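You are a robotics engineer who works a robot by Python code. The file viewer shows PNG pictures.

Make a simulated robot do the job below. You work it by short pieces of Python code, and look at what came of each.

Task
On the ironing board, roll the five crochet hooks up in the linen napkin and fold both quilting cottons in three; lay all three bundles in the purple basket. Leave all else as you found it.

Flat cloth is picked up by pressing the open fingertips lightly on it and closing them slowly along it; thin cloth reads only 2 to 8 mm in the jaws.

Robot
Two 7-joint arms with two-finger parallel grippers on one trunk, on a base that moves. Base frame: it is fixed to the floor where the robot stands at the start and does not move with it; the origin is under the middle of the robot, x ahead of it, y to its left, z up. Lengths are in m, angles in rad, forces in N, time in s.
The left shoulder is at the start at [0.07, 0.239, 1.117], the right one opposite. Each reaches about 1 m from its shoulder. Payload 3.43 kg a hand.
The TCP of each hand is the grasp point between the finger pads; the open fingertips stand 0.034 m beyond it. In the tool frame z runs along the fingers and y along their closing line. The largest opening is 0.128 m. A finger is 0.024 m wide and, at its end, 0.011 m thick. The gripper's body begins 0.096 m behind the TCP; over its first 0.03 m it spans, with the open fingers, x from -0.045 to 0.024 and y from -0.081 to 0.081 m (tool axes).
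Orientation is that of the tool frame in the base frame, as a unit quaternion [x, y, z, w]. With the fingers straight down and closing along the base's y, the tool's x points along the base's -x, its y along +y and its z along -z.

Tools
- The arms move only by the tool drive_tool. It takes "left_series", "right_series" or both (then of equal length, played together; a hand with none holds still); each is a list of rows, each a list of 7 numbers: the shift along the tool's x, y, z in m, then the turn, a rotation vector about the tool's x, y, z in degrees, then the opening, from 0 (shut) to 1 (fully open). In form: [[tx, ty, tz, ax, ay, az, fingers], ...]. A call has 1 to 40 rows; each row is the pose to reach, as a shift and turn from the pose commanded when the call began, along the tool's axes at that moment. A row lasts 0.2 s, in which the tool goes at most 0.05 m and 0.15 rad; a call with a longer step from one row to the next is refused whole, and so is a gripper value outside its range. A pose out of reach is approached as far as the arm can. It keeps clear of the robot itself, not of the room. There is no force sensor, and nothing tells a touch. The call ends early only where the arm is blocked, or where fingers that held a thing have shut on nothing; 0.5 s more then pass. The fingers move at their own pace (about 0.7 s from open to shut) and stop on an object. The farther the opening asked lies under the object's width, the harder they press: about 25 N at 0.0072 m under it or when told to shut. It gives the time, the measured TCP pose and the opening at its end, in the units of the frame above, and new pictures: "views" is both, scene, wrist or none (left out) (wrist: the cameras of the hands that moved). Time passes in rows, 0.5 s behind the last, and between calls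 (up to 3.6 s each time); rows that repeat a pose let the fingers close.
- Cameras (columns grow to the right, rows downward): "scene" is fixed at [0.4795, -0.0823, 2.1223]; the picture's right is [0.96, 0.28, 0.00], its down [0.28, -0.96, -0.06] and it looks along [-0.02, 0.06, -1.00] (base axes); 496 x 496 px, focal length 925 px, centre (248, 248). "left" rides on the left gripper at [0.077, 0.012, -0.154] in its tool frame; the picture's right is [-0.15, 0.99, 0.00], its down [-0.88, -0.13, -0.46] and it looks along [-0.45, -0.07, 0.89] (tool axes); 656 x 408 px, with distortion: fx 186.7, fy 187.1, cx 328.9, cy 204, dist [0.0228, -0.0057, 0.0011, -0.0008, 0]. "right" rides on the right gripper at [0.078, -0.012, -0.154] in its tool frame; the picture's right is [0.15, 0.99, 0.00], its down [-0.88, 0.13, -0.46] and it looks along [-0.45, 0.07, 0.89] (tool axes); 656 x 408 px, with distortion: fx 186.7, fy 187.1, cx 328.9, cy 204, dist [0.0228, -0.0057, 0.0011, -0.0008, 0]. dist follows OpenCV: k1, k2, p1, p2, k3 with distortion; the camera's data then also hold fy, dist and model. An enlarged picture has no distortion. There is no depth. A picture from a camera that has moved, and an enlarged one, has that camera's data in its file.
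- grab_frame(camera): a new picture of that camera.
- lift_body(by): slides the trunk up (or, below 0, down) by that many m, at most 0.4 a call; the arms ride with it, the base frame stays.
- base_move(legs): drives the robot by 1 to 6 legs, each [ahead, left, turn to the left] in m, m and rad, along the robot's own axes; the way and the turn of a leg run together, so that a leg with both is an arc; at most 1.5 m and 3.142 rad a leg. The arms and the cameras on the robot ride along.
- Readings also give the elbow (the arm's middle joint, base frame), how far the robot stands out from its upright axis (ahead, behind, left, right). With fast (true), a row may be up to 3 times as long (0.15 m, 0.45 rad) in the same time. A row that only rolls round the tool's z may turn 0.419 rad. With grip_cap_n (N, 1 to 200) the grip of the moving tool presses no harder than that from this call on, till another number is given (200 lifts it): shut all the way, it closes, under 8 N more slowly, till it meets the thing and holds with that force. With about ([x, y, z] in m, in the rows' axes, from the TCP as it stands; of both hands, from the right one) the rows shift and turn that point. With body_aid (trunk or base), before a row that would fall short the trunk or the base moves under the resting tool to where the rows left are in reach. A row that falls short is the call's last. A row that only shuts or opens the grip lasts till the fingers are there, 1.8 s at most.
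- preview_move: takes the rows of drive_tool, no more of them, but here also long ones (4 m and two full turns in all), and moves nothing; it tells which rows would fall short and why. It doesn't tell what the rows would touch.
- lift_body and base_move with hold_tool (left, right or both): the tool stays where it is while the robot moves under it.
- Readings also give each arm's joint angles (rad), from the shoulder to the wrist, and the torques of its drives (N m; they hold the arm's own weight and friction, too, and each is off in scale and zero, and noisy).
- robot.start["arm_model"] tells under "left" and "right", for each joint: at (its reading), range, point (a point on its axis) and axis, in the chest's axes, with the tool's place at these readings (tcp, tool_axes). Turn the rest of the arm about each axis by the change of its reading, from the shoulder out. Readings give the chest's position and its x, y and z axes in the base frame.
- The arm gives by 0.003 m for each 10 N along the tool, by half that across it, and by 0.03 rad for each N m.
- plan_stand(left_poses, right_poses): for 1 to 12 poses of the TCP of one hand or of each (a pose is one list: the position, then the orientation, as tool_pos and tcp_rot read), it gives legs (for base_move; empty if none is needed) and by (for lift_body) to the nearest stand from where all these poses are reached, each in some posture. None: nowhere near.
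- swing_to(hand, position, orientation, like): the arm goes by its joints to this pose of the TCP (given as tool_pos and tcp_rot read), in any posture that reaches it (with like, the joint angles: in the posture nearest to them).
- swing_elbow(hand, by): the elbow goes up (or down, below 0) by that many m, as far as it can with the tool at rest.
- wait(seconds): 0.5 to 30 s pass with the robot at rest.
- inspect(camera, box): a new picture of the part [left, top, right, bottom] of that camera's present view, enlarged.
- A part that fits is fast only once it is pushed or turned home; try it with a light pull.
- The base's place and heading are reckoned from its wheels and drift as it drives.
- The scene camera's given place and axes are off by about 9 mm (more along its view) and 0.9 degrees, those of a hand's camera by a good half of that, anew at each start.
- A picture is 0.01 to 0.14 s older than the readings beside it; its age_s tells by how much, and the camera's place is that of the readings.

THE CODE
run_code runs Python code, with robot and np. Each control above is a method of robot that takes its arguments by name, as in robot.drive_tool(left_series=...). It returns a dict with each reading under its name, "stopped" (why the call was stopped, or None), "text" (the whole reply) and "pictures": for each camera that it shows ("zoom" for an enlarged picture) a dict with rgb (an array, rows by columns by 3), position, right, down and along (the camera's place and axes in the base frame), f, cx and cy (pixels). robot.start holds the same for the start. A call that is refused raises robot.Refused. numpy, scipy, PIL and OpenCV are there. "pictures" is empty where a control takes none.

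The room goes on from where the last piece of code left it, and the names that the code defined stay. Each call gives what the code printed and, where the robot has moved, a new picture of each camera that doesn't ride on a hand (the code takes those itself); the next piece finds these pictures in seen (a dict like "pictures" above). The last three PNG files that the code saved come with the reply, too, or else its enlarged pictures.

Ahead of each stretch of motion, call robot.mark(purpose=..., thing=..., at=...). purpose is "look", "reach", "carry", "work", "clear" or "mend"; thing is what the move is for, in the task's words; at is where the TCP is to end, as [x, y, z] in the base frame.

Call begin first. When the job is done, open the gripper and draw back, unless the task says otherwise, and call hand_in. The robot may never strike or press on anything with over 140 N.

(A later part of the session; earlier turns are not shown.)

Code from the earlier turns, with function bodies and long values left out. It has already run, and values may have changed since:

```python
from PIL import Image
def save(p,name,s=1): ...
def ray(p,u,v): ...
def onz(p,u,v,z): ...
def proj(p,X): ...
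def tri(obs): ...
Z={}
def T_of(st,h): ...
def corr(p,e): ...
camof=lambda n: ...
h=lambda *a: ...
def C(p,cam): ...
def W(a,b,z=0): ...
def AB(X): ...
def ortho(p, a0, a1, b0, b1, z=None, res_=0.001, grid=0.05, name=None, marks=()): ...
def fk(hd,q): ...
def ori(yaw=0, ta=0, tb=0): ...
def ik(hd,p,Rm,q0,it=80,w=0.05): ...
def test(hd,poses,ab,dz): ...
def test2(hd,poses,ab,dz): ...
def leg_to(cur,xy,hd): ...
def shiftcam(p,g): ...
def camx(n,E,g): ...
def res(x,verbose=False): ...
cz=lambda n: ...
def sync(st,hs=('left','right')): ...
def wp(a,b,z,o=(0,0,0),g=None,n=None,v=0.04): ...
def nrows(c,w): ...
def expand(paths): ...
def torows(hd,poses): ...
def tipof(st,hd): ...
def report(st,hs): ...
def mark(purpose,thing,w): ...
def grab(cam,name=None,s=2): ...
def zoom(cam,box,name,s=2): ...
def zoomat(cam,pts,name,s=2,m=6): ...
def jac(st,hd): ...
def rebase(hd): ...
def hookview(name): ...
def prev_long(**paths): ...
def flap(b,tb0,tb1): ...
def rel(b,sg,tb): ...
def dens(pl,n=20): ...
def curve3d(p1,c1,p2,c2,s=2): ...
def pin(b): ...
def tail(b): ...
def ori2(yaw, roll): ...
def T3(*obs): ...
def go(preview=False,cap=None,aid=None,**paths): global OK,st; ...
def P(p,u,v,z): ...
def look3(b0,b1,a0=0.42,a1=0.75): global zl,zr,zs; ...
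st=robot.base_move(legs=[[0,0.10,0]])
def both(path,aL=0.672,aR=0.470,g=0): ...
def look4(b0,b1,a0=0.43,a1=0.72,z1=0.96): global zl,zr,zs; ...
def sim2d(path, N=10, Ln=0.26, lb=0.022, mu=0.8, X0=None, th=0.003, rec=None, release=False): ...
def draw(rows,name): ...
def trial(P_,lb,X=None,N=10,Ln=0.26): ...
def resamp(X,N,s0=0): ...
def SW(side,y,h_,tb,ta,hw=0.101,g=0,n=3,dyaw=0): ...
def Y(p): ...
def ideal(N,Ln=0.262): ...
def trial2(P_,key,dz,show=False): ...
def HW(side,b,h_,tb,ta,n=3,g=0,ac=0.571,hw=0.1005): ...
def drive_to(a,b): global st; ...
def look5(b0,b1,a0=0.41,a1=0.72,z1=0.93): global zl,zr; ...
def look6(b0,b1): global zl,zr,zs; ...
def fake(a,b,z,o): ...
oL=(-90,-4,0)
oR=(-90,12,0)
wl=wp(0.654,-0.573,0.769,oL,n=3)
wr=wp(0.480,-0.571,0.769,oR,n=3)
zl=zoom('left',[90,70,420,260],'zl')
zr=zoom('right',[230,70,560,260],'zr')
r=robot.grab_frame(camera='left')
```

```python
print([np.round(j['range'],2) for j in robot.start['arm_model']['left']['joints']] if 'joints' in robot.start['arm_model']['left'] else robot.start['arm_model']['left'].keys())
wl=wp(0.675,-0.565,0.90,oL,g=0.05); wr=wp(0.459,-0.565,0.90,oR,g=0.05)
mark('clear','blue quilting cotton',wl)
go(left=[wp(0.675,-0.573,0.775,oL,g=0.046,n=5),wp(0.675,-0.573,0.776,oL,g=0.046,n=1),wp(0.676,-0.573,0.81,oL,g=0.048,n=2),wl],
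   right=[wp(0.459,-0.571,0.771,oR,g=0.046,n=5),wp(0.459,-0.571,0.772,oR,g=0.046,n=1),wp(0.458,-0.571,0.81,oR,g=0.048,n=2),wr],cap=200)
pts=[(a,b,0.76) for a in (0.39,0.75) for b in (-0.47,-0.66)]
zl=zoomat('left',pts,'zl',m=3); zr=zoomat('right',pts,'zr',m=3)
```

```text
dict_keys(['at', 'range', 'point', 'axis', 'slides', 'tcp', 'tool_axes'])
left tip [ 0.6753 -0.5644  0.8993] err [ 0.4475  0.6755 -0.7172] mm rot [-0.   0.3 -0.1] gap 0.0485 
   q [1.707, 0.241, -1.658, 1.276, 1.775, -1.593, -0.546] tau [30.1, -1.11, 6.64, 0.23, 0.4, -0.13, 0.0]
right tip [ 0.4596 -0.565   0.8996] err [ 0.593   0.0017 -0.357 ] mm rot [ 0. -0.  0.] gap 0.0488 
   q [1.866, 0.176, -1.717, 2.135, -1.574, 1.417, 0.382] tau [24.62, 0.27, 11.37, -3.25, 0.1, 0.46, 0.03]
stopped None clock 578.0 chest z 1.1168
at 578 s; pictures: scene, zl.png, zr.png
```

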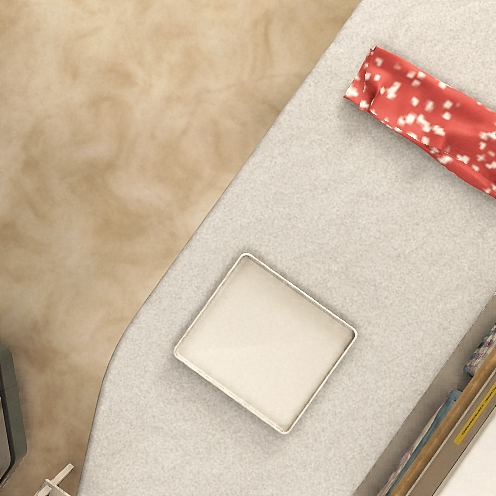

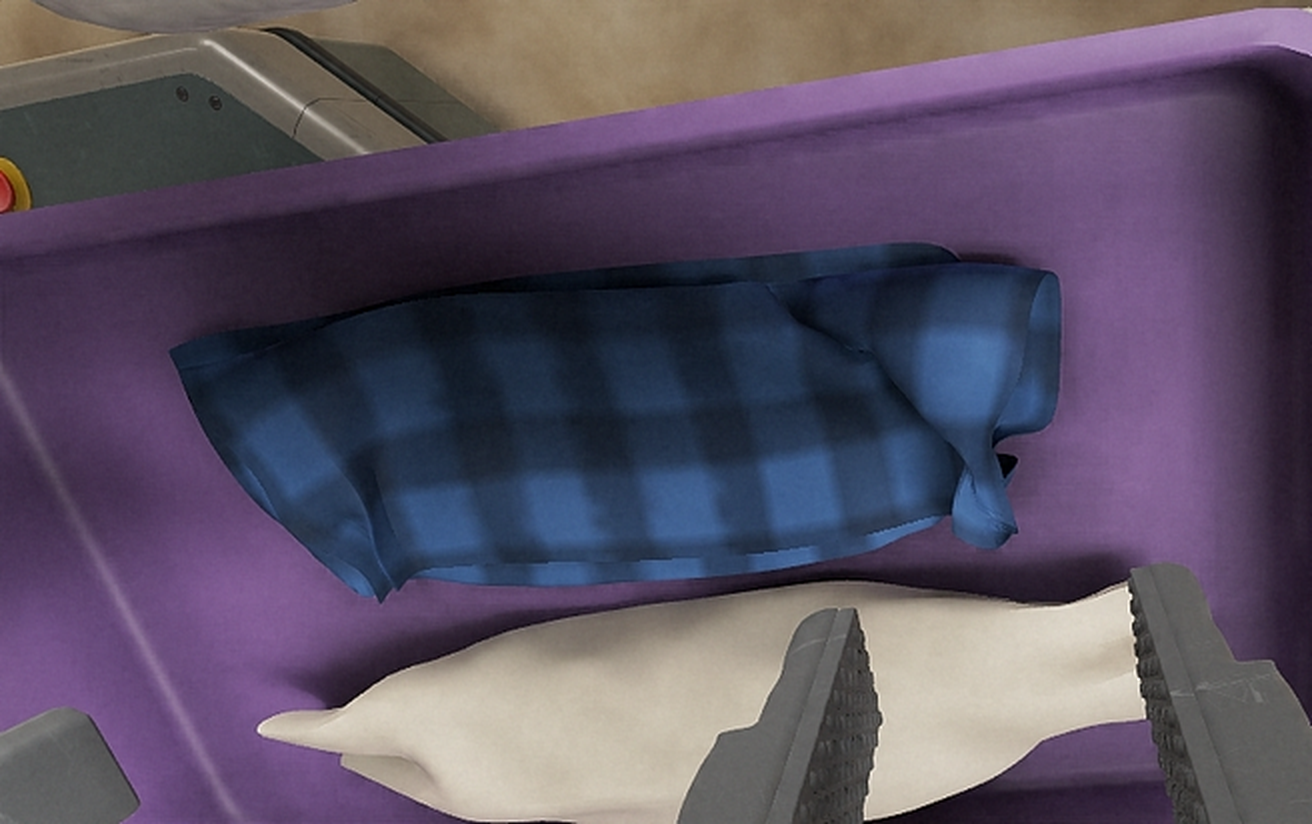

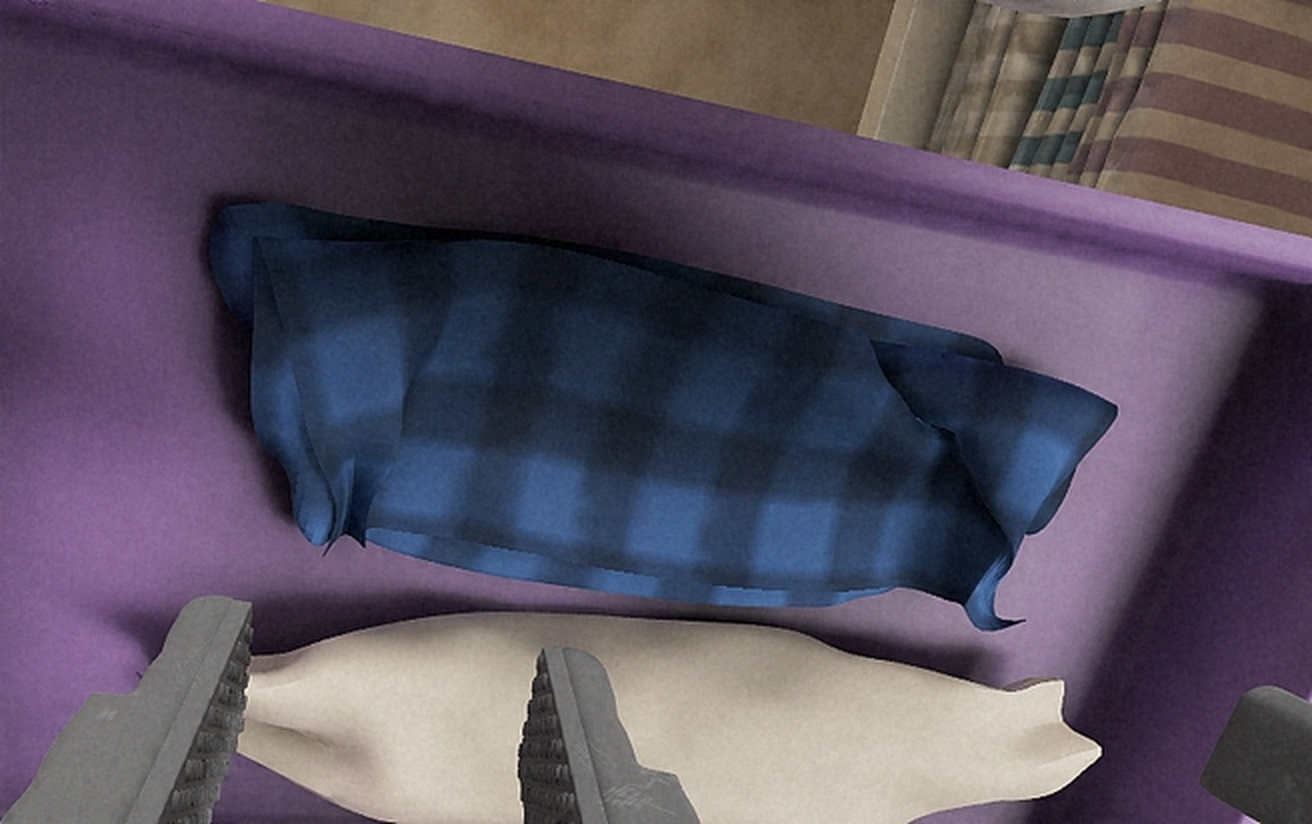

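```python
print('far tip',T3((zl,1017,532),(zr,1025,621)))
print('far 2nd crease corner',T3((zl,1048,270),(zr,1117,408)))
print('far inner',T3((zl,765,283),(zr,872,341)),T3((zl,868,352),(zr,950,430)))
print('near tips',T3((zl,381,602),(zr,327,553)),T3((zl,402,591),(zr,365,547)))
print('near corner',T3((zl,170,350),(zr,222,208)), T3((zl,177,368),(zr,254,238)))
a=ortho(zl,0.40,0.75,-0.64,-0.47,z=0.772,res_=0.0004,grid=0.02)
b=ortho(zr,0.40,0.75,-0.64,-0.47,z=0.772,res_=0.0004,grid=0.02)
im=Image.new('RGB',(a.width*2,a.height)); im.paste(a,(0,0)); im.paste(b,(a.width,0)); im=Image.fromarray((255*(np.array(im)/255.)**0.6).astype(np.uint8)); im.save('o1.png')
z1=zoomat('left',[(0.60,-0.49,0.77),(0.72,-0.49,0.77),(0.60,-0.60,0.77),(0.72,-0.60,0.77)],'z1',m=2)
z2=zoomat('right',[(0.42,-0.49,0.77),(0.53,-0.49,0.77),(0.42,-0.60,0.77),(0.53,-0.60,0.77)],'z2',m=2)
```

```text
far tip (array([ 0.6721, -0.5761,  0.8005]), [0.0002, 0.0002])
far 2nd crease corner (array([ 0.6878, -0.5147,  0.7849]), [0.0005, 0.0005])
far inner (array([ 0.6116, -0.5081,  0.773 ]), [0.0002, 0.0002]) (array([ 0.6379, -0.5276,  0.7832]), [0.0002, 0.0002])
near tips (array([ 0.4669, -0.582 ,  0.7758]), [0.0006, 0.0006]) (array([ 0.4767, -0.5788,  0.7777]), [0.0005, 0.0005])
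near corner (array([ 0.4331, -0.5009,  0.7722]), [0.0001, 0.0001]) (array([ 0.4404, -0.5055,  0.7812]), [0.0002, 0.0002])
at 578 s; pictures: o1.png, z1.png, z2.png
```

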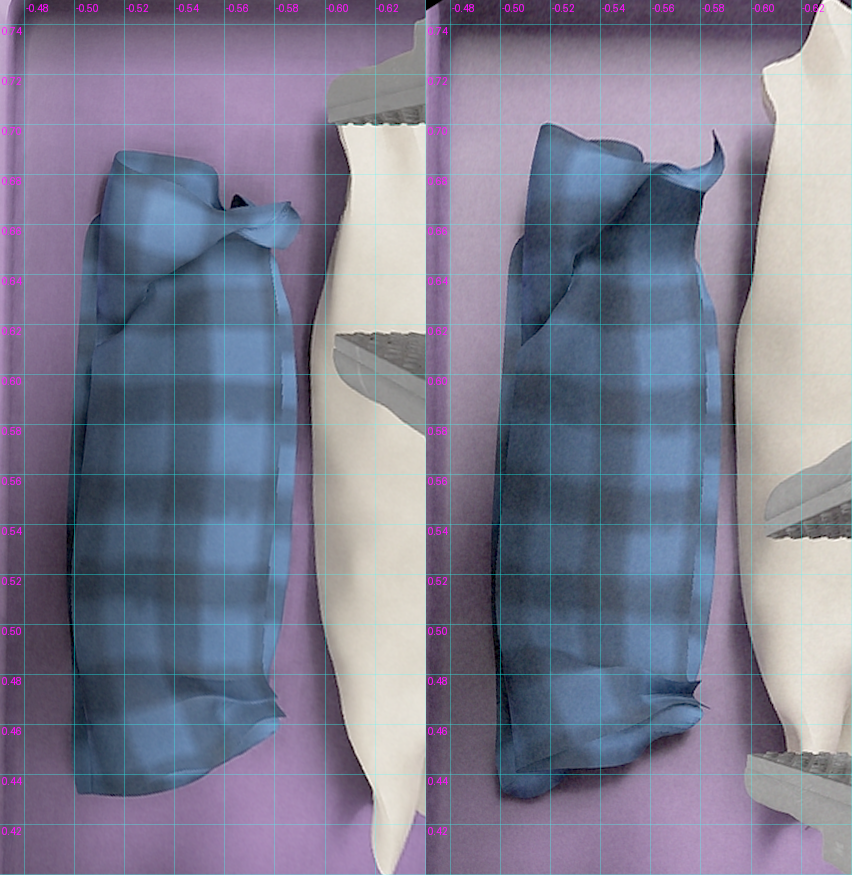

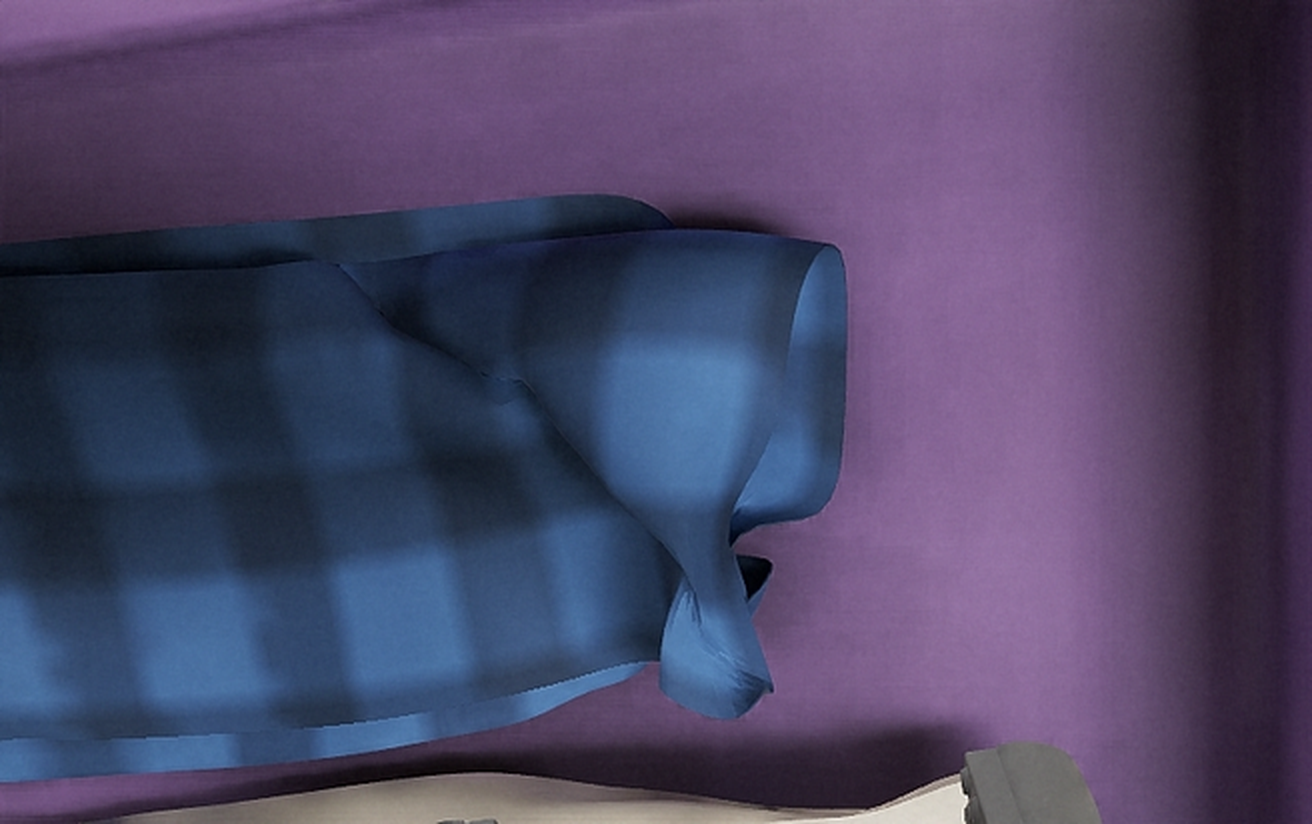

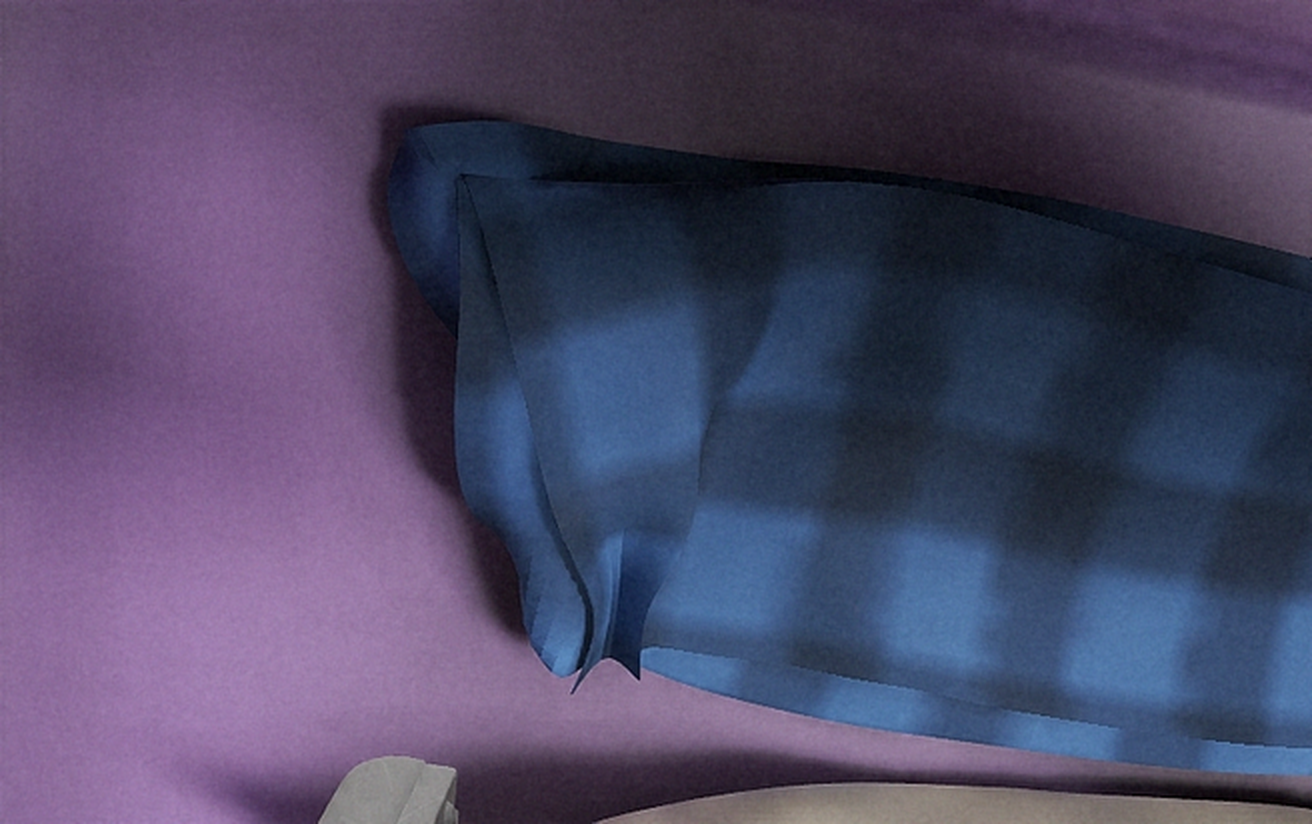

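```python
A_=C(Z['l.png'],'left'); B_=C(Z['r.png'],'right')
print('counter top corner',T3((A_,833,429),(B_,843,434)),'bottom',T3((A_,822,424),(B_,827,424)))
L=[wp(0.640,-0.566,0.83,(-90,-12,0),g=0.004,n=4),wp(0.630,-0.566,0.775,(-90,-12,0),g=0.004,n=3),wp(0.668,-0.567,0.774,(-90,-5,0),g=0.004,n=4),wp(0.712,-0.568,0.772,(-90,4,0),g=0.004,n=4),wp(0.70,-0.565,0.83,(-90,0,0),g=0.004,n=2),wp(0.68,-0.56,0.90,(-90,-4,0),g=0.03,n=2)]
R=[wp(0.492,-0.566,0.83,(-90,22,0),g=0.004,n=4),wp(0.500,-0.566,0.772,(-90,22,0),g=0.004,n=3),wp(0.466,-0.567,0.771,(-90,14,0),g=0.004,n=4),wp(0.425,-0.568,0.769,(-90,6,0),g=0.004,n=4),wp(0.43,-0.565,0.83,(-90,8,0),g=0.004,n=2),wp(0.455,-0.56,0.90,(-90,12,0),g=0.03,n=2)]
r=go(left=L,right=R,preview=True)
```

```text
counter top corner (array([ 0.7926, -0.6665,  0.8569]), [0.0001, 0.0001]) bottom (array([ 0.7889, -0.6701,  0.8341]), [0.0037, 0.0037])
19 rows: every row is in reach
at 578 s; pictures: scene
```

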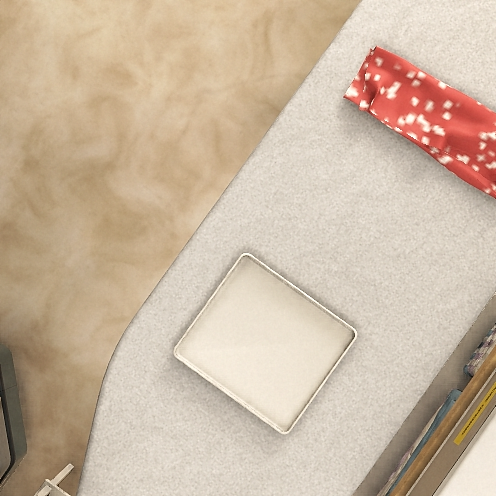

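```python
mark('work','blue quilting cotton (smooth its corners)',L[3])
go(left=L,right=R)
pts=[(a,b,0.76) for a in (0.39,0.75) for b in (-0.47,-0.66)]
zl=zoomat('left',pts,'zl',m=3); zr=zoomat('right',pts,'zr',m=3)
def duo(z=0.772,a0=0.39,a1=0.76,b0=-0.69,b1=-0.46,gam=0.65):
    a=ortho(zl,a0,a1,b0,b1,z=z,res_=0.0004,grid=0.02); b=ortho(zr,a0,a1,b0,b1,z=z,res_=0.0004,grid=0.02)
    im=Image.new('RGB',(a.width*2,a.height)); im.paste(a,(0,0)); im.paste(b,(a.width,0)); Image.fromarray((255*(np.array(im)/255.)**gam).astype(np.uint8)).save('o1.png')
duo()
```

```text
left tip [ 0.6799 -0.5594  0.9   ] err [-0.1031  0.6377 -0.0172] mm rot [-0.1  0.1 -0.1] gap 0.0295 
   q [1.717, 0.246, -1.677, 1.267, 1.784, -1.58, -0.56] tau [30.0, -0.81, 6.32, 0.82, 0.31, -0.12, 0.12]
right tip [ 0.4548 -0.56    0.9001] err [-0.0748  0.094   0.143 ] mm rot [-0.   0.2 -0.1] gap 0.0302 
   q [1.873, 0.159, -1.721, 2.131, -1.564, 1.41, 0.396] tau [24.58, 0.66, 10.76, -2.96, -0.03, 0.42, 0.08]
stopped None clock 582.5 chest z 1.1167
at 583 s; pictures: scene, zl.png, zr.png, o1.png
```

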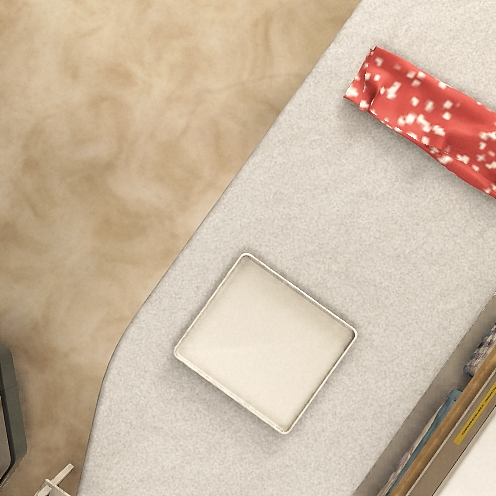

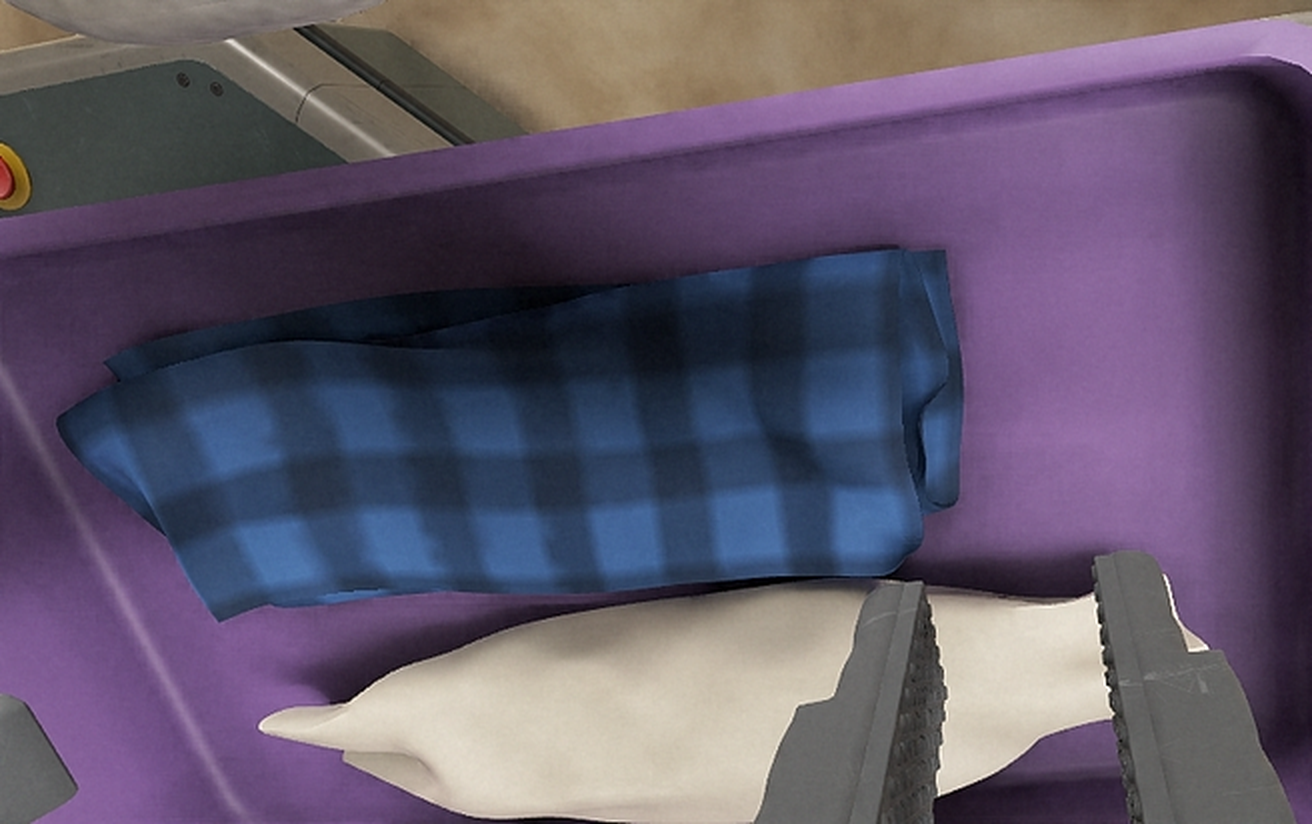

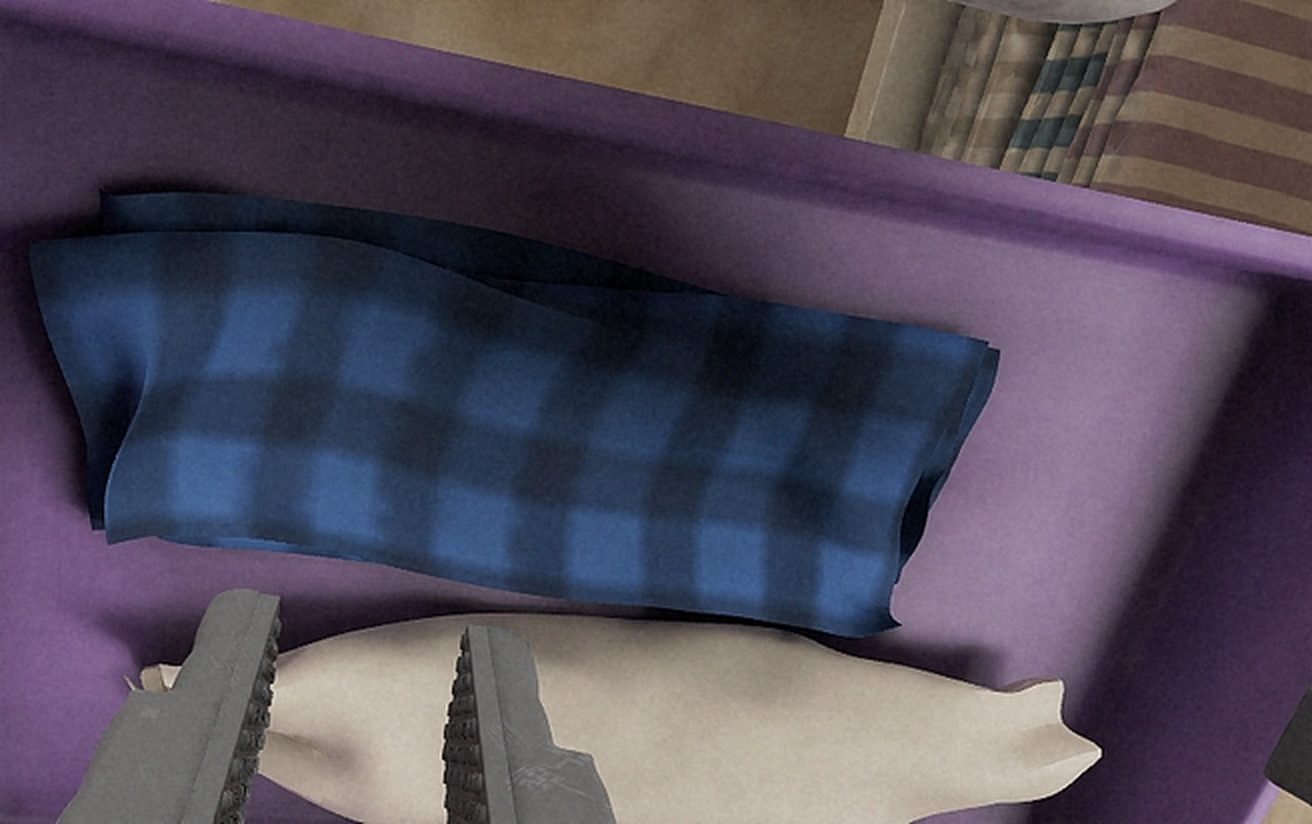

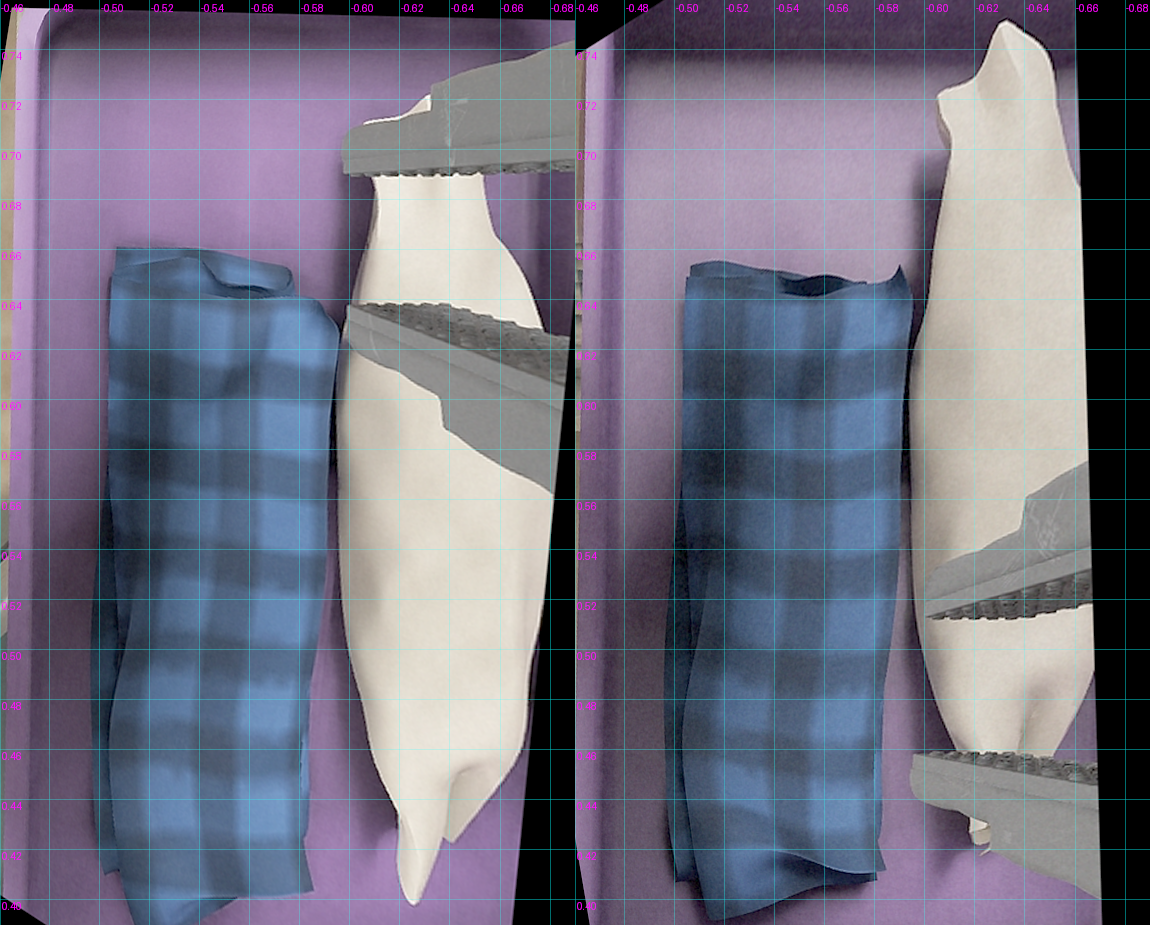

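```python
wl=wp(0.675,-0.55,0.975,(-90,-4,0),g=0.058,n=3); wr=wp(0.455,-0.55,0.975,(-90,10,0),g=0.058,n=3)
mark('reach','red quilting cotton',wp(0.675,0.375,0.975,(-90,-4,0)))
go(left=[wl],right=[wr])
if OK:
    drive_to(0,0.315)
    look5(0.35,0.48,0.41,0.72,0.91)
```

```text
left tip [ 0.675  -0.5496  0.9749] err [ 0.0316  0.5643 -0.1172] mm rot [-0.2  0.2 -0. ] gap 0.0575 
   q [1.813, 0.258, -1.635, 1.251, 1.852, -1.676, -0.574] tau [29.4, -1.19, 6.47, -0.26, 0.34, -0.04, -0.02]
right tip [ 0.4548 -0.5496  0.9748] err [-0.2397  0.6016 -0.1835] mm rot [-0.2  0.1 -0.1] gap 0.0582 
   q [1.962, 0.161, -1.604, 2.04, -1.381, 1.482, 0.3] tau [24.35, 1.12, 11.26, -4.5, 0.05, 0.37, 0.08]
stopped None clock 583.8 chest z 1.1171
[ 0.001  0.919 -0.002] None [-0.0046  0.3388  0.    ] -0.36 [0.6714 0.3915 0.9752] [0.4517 0.3924 0.9751] 0.0575 0.0582 588.9
at 589 s; pictures: scene, zl.png, zr.png
```

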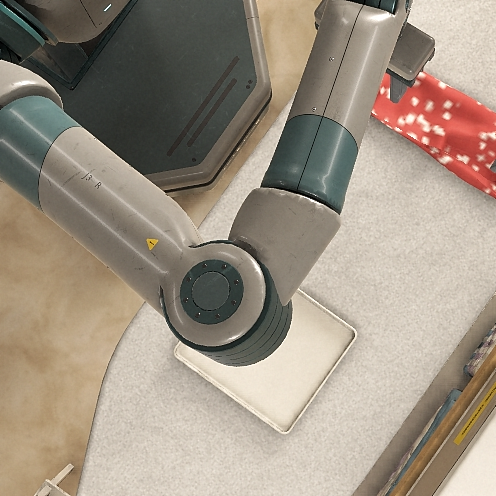

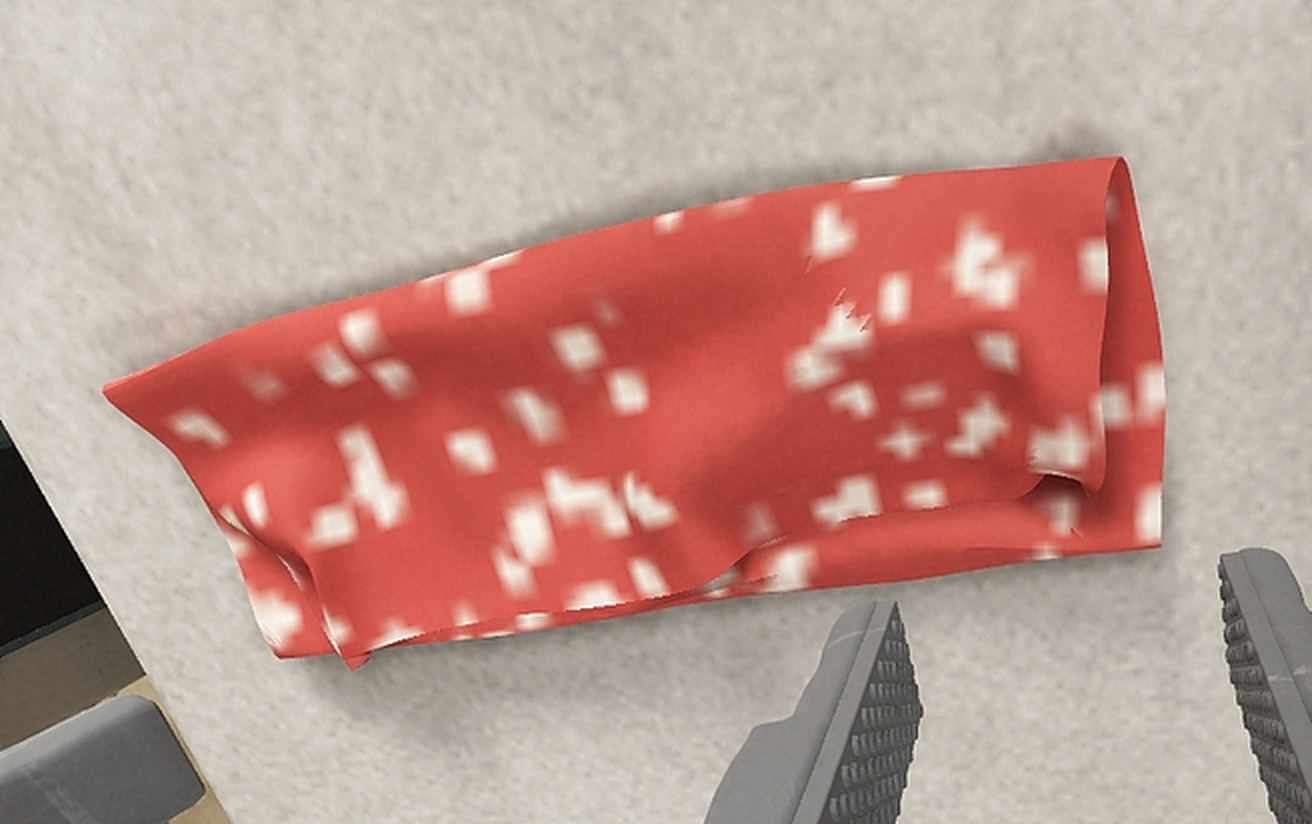

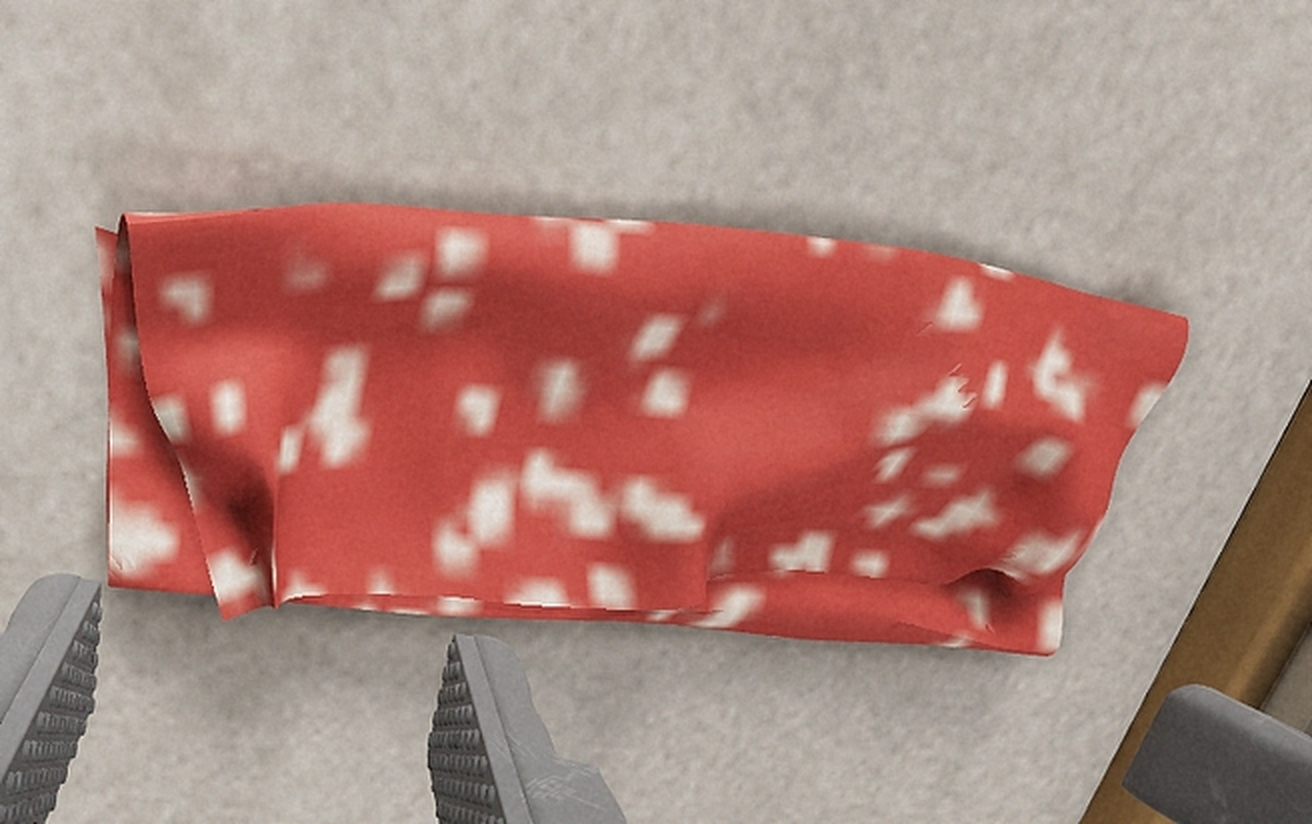

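```python
print('near crease corner',T3((zl,277,657),(zr,109,586)))
print('near top corner',T3((zl,353,671),(zr,224,619)),'pleat',T3((zl,370,652),(zr,276,606)))
print('far crease corner',T3((zl,1161,546),(zr,1055,653)))
print('far top corner',T3((zl,1097,492),(zr,1066,568)),'bump',T3((zl,1040,474),(zr,985,570)))
print('2nd crease',T3((zl,104,388),(zr,124,214)),T3((zl,1120,156),(zr,1187,320)))
print('top edge', T3((zl,850,520),(zr,805,570)), [P(zl,u,v,0.887) for u,v in [(900,512),(1000,500),(1030,492)]])
print('crease', [P(zl,u,v,0.885) for u,v in [(500,632),(800,592),(1000,565),(1100,552)]])
duo(z=0.887,a0=0.40,a1=0.73,b0=0.34,b1=0.50,gam=1.0)
print(st['text'][-900:])
```

```text
near crease corner (array([0.4287, 0.3714, 0.8841]), [0.0, 0.0])
near top corner (array([0.4561, 0.3673, 0.8907]), [0.0004, 0.0004]) pleat (array([0.4675, 0.3736, 0.8948]), [0.0, 0.0])
far crease corner (array([0.6893, 0.3759, 0.8917]), [0.0005, 0.0005])
far top corner (array([0.6756, 0.3979, 0.8979]), [0.0042, 0.0042]) bump (array([0.6611, 0.3964, 0.8862]), [0.0, 0.0])
2nd crease (array([0.4262, 0.4527, 0.8899]), [0.0007, 0.0007]) (array([0.6902, 0.4647, 0.8843]), [0.0003, 0.0003])
top edge (array([0.6091, 0.3907, 0.8844]), [0.0004, 0.0004]) [array([0.6235, 0.3915, 0.887 ]), array([0.6499, 0.3912, 0.887 ]), array([0.6579, 0.3923, 0.887 ])]
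crease [array([0.5007, 0.3712, 0.885 ]), array([0.5905, 0.3723, 0.885 ]), array([0.6464, 0.373 , 0.885 ]), array([0.6732, 0.3733, 0.885 ])]
clock: 588.9
left_tool_pos: [0.768, 0.1321, 1.0091]
left_tcp_rot: [0.823, 0.567, -0.021, -0.029]
left_finger_gap: 0.0575
left_joint angles: [1.813, 0.258, -1.635, 1.251, 1.852, -1.676, -0.574]
left_joint torques: [29.0, 0.13, 5.87, -0.01, 0.2, -0.03, 0.12]
left_elbow: [0.676, 0.45, 1.217]
right_tool_pos: [0.5547, 0.2126, 1.0086]
right_tcp_rot: [0.82, 0.566, 0.048, 0.073]
right_finger_gap: 0.0582
right_joint angles: [1.962, 0.162, -1.604, 2.04, -1.381, 1.482, 0.298]
right_joint torques: [23.63, 1.07, 11.22, -4.2, -0.05, 0.22, 0.0]
right_elbow: [0.453, -0.101, 1.28]
trunk travel left (down, up): [-0.598, 0.342]
robot x, y, heading: [0.1138, 0.3192, -0.36]
stands out: [0.75, 0.3, 0.39, 0.34]
chest position: [0.1186, 0.3199, 1.1172]
chest axes: [[0.9358, -0.3525, -0.0046], [0.3525, 0.9358, 0.0002], [0.0042, -0.0018, 1.0]]
at 589 s; pictures: o1.png
```

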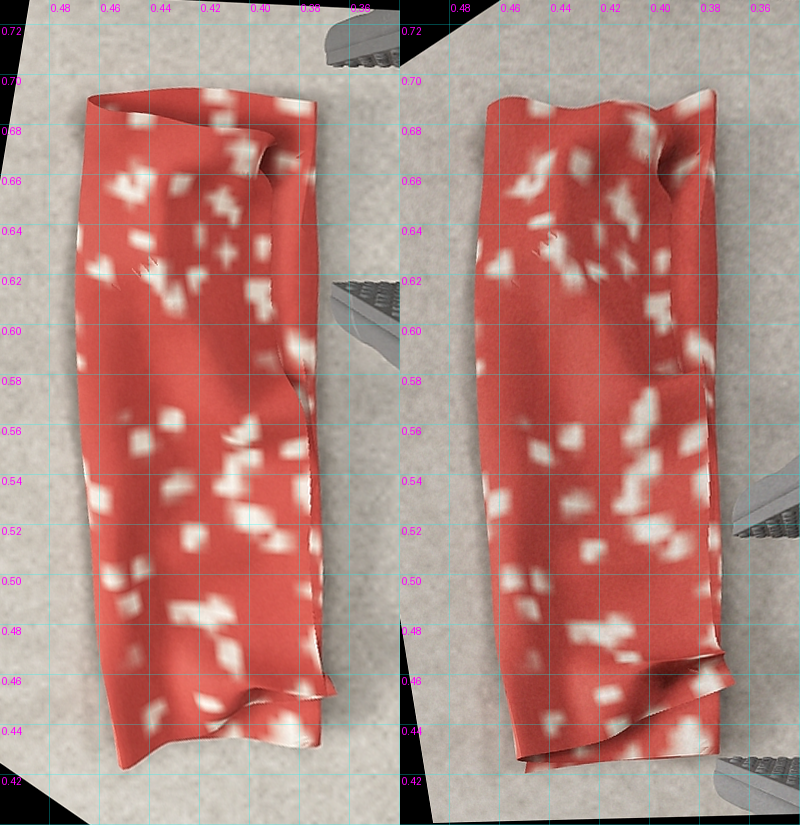

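```python
rebase('left'); rebase('right')
oLp=(-90,-1.5,0); oRp=(-90,1.5,0)
wl=wp(0.6665,0.392,0.8785,oLp,g=0.058,n=3)
mark('reach','red quilting cotton',wl)
go(left=[wp(0.6665,0.392,0.905,oLp,g=0.058,n=3),wl],
   right=[wp(0.45,0.386,0.945,(-90,9,0),g=0.058,n=3),wp(0.45,0.383,0.93,(-90,8,0),g=0.058,n=3)],cap=200)
z1=zoomat('left',[(0.60,0.35,0.88),(0.73,0.35,0.88),(0.60,0.47,0.88),(0.73,0.47,0.88)],'z1',m=2)
z2=zoomat('right',[(0.58,0.35,0.88),(0.73,0.35,0.88),(0.58,0.47,0.88),(0.73,0.47,0.88),(0.7,0.39,0.92)],'z2',m=2)
```

```text
left tip [0.6667 0.3924 0.8805] err [0.1017 0.3781 2.0117] mm rot [-0.  -0.1  0.2] gap 0.0575 
   q [1.703, 0.298, -1.693, 1.388, 1.728, -1.522, -0.487] tau [25.86, -1.57, 5.41, 0.37, -0.02, 0.18, 0.06]
right tip [0.4497 0.3836 0.9304] err [-0.1327  0.5151  0.4309] mm rot [0.2 0.1 0.2] gap 0.0582 
   q [1.887, 0.185, -1.653, 2.075, -1.445, 1.442, 0.298] tau [23.48, 1.7, 11.06, -4.0, -0.01, 0.26, 0.02]
stopped None clock 590.5 chest z 1.1171
at 591 s; pictures: scene, z1.png, z2.png
```

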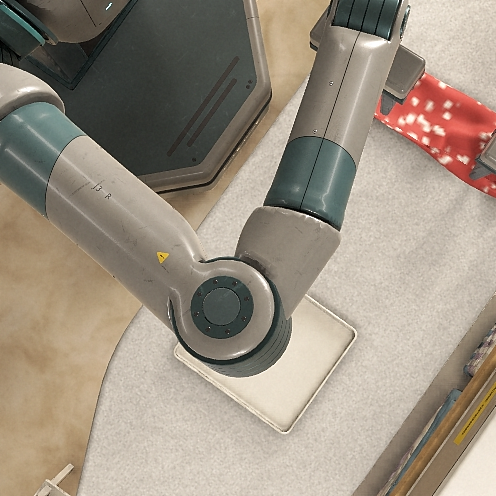

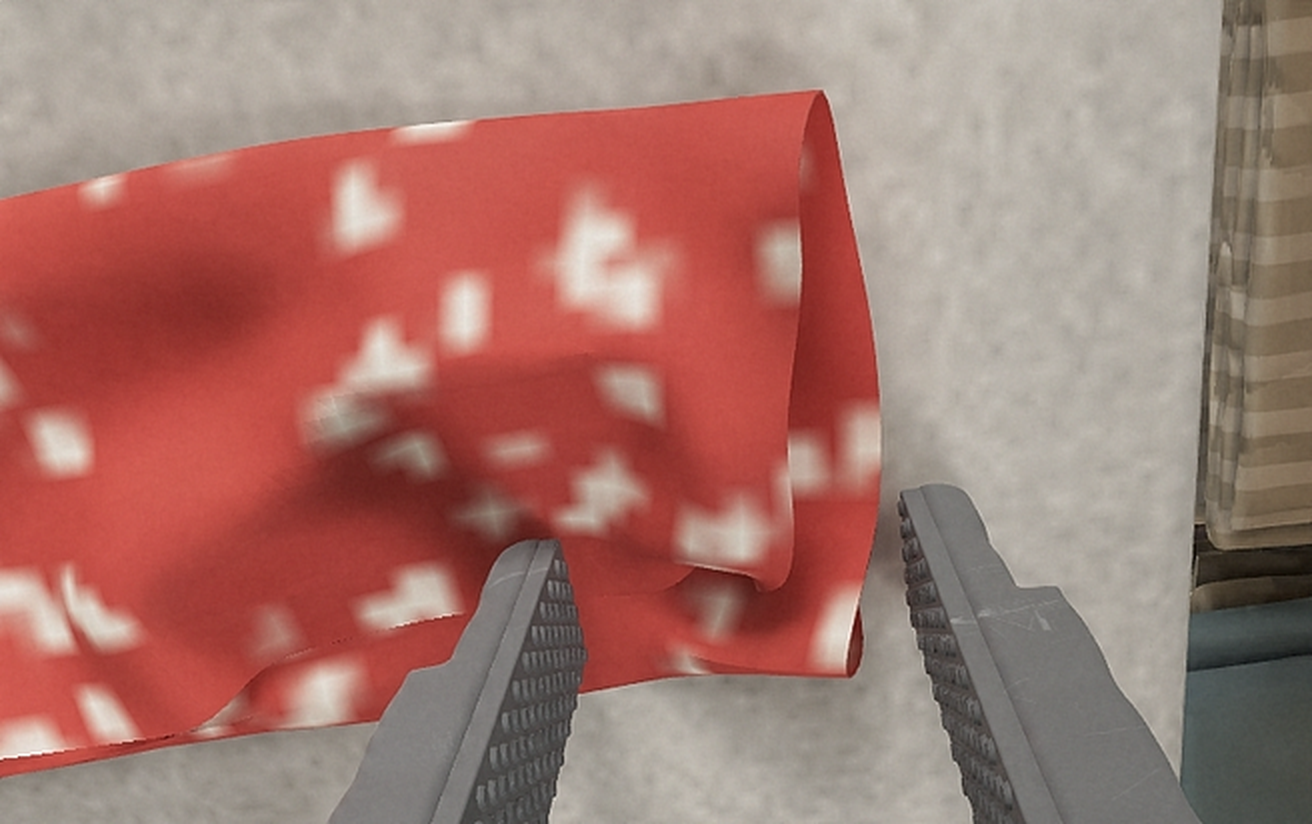

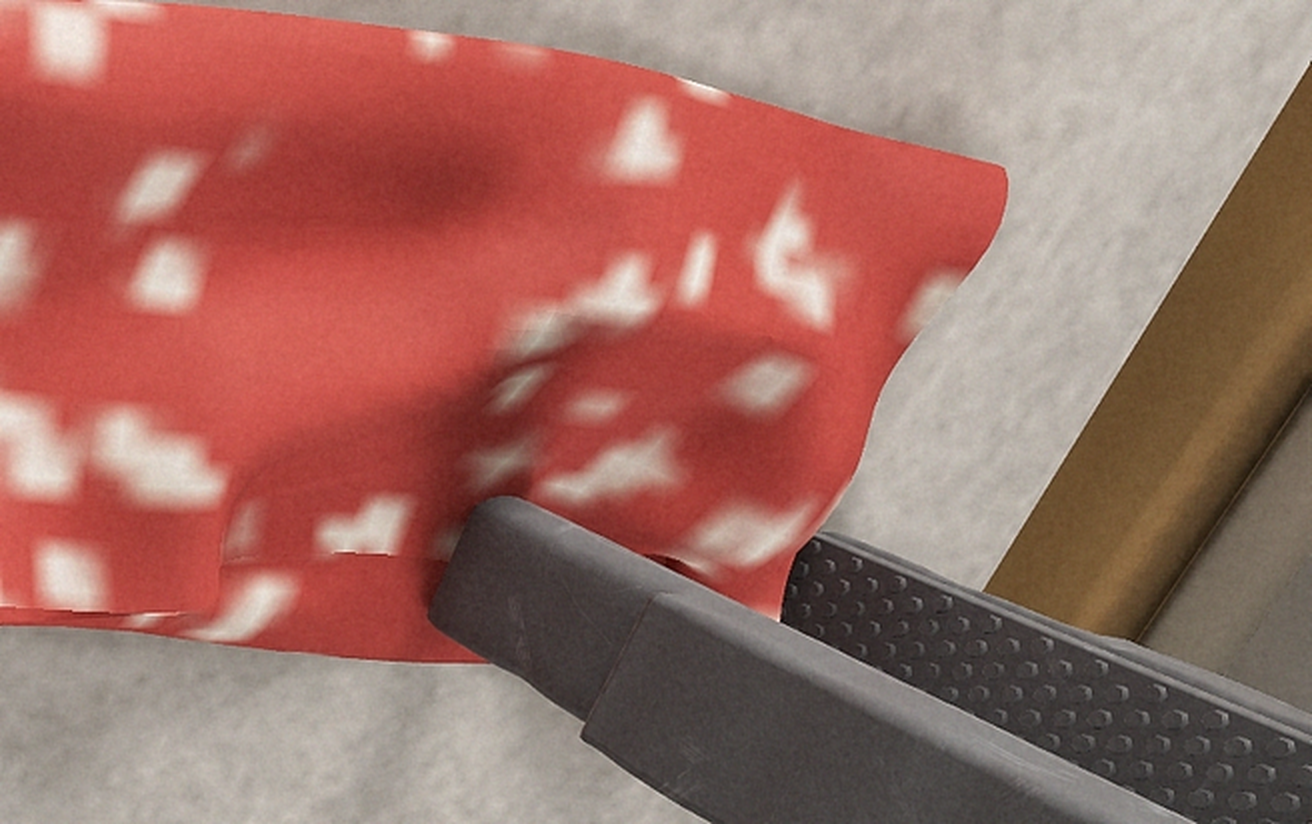

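```python
go(left=[wp(0.6395,0.392,0.8785,oLp,g=0.0,n=10),wp(0.6395,0.392,0.8785,oLp,g=0.0,n=1)],cap=200)
z1=zoomat('left',[(0.58,0.35,0.88),(0.71,0.35,0.88),(0.58,0.48,0.88),(0.71,0.48,0.88)],'z1',m=2)
z2=zoomat('right',[(0.56,0.35,0.88),(0.71,0.35,0.88),(0.56,0.48,0.88),(0.71,0.48,0.88),(0.7,0.39,0.92)],'z2',m=2)
```

```text
left tip [0.6411 0.3923 0.881 ] err [1.4109 0.3193 2.5117] mm rot [-0.1 -0.3  0.2] gap 0.0058 
   q [1.709, 0.332, -1.688, 1.501, 1.719, -1.515, -0.405] tau [23.37, -1.35, 5.46, 1.97, 1.04, -0.11, 0.09]
stopped None clock 593.0 chest z 1.117
at 593 s; pictures: scene, z1.png, z2.png
```

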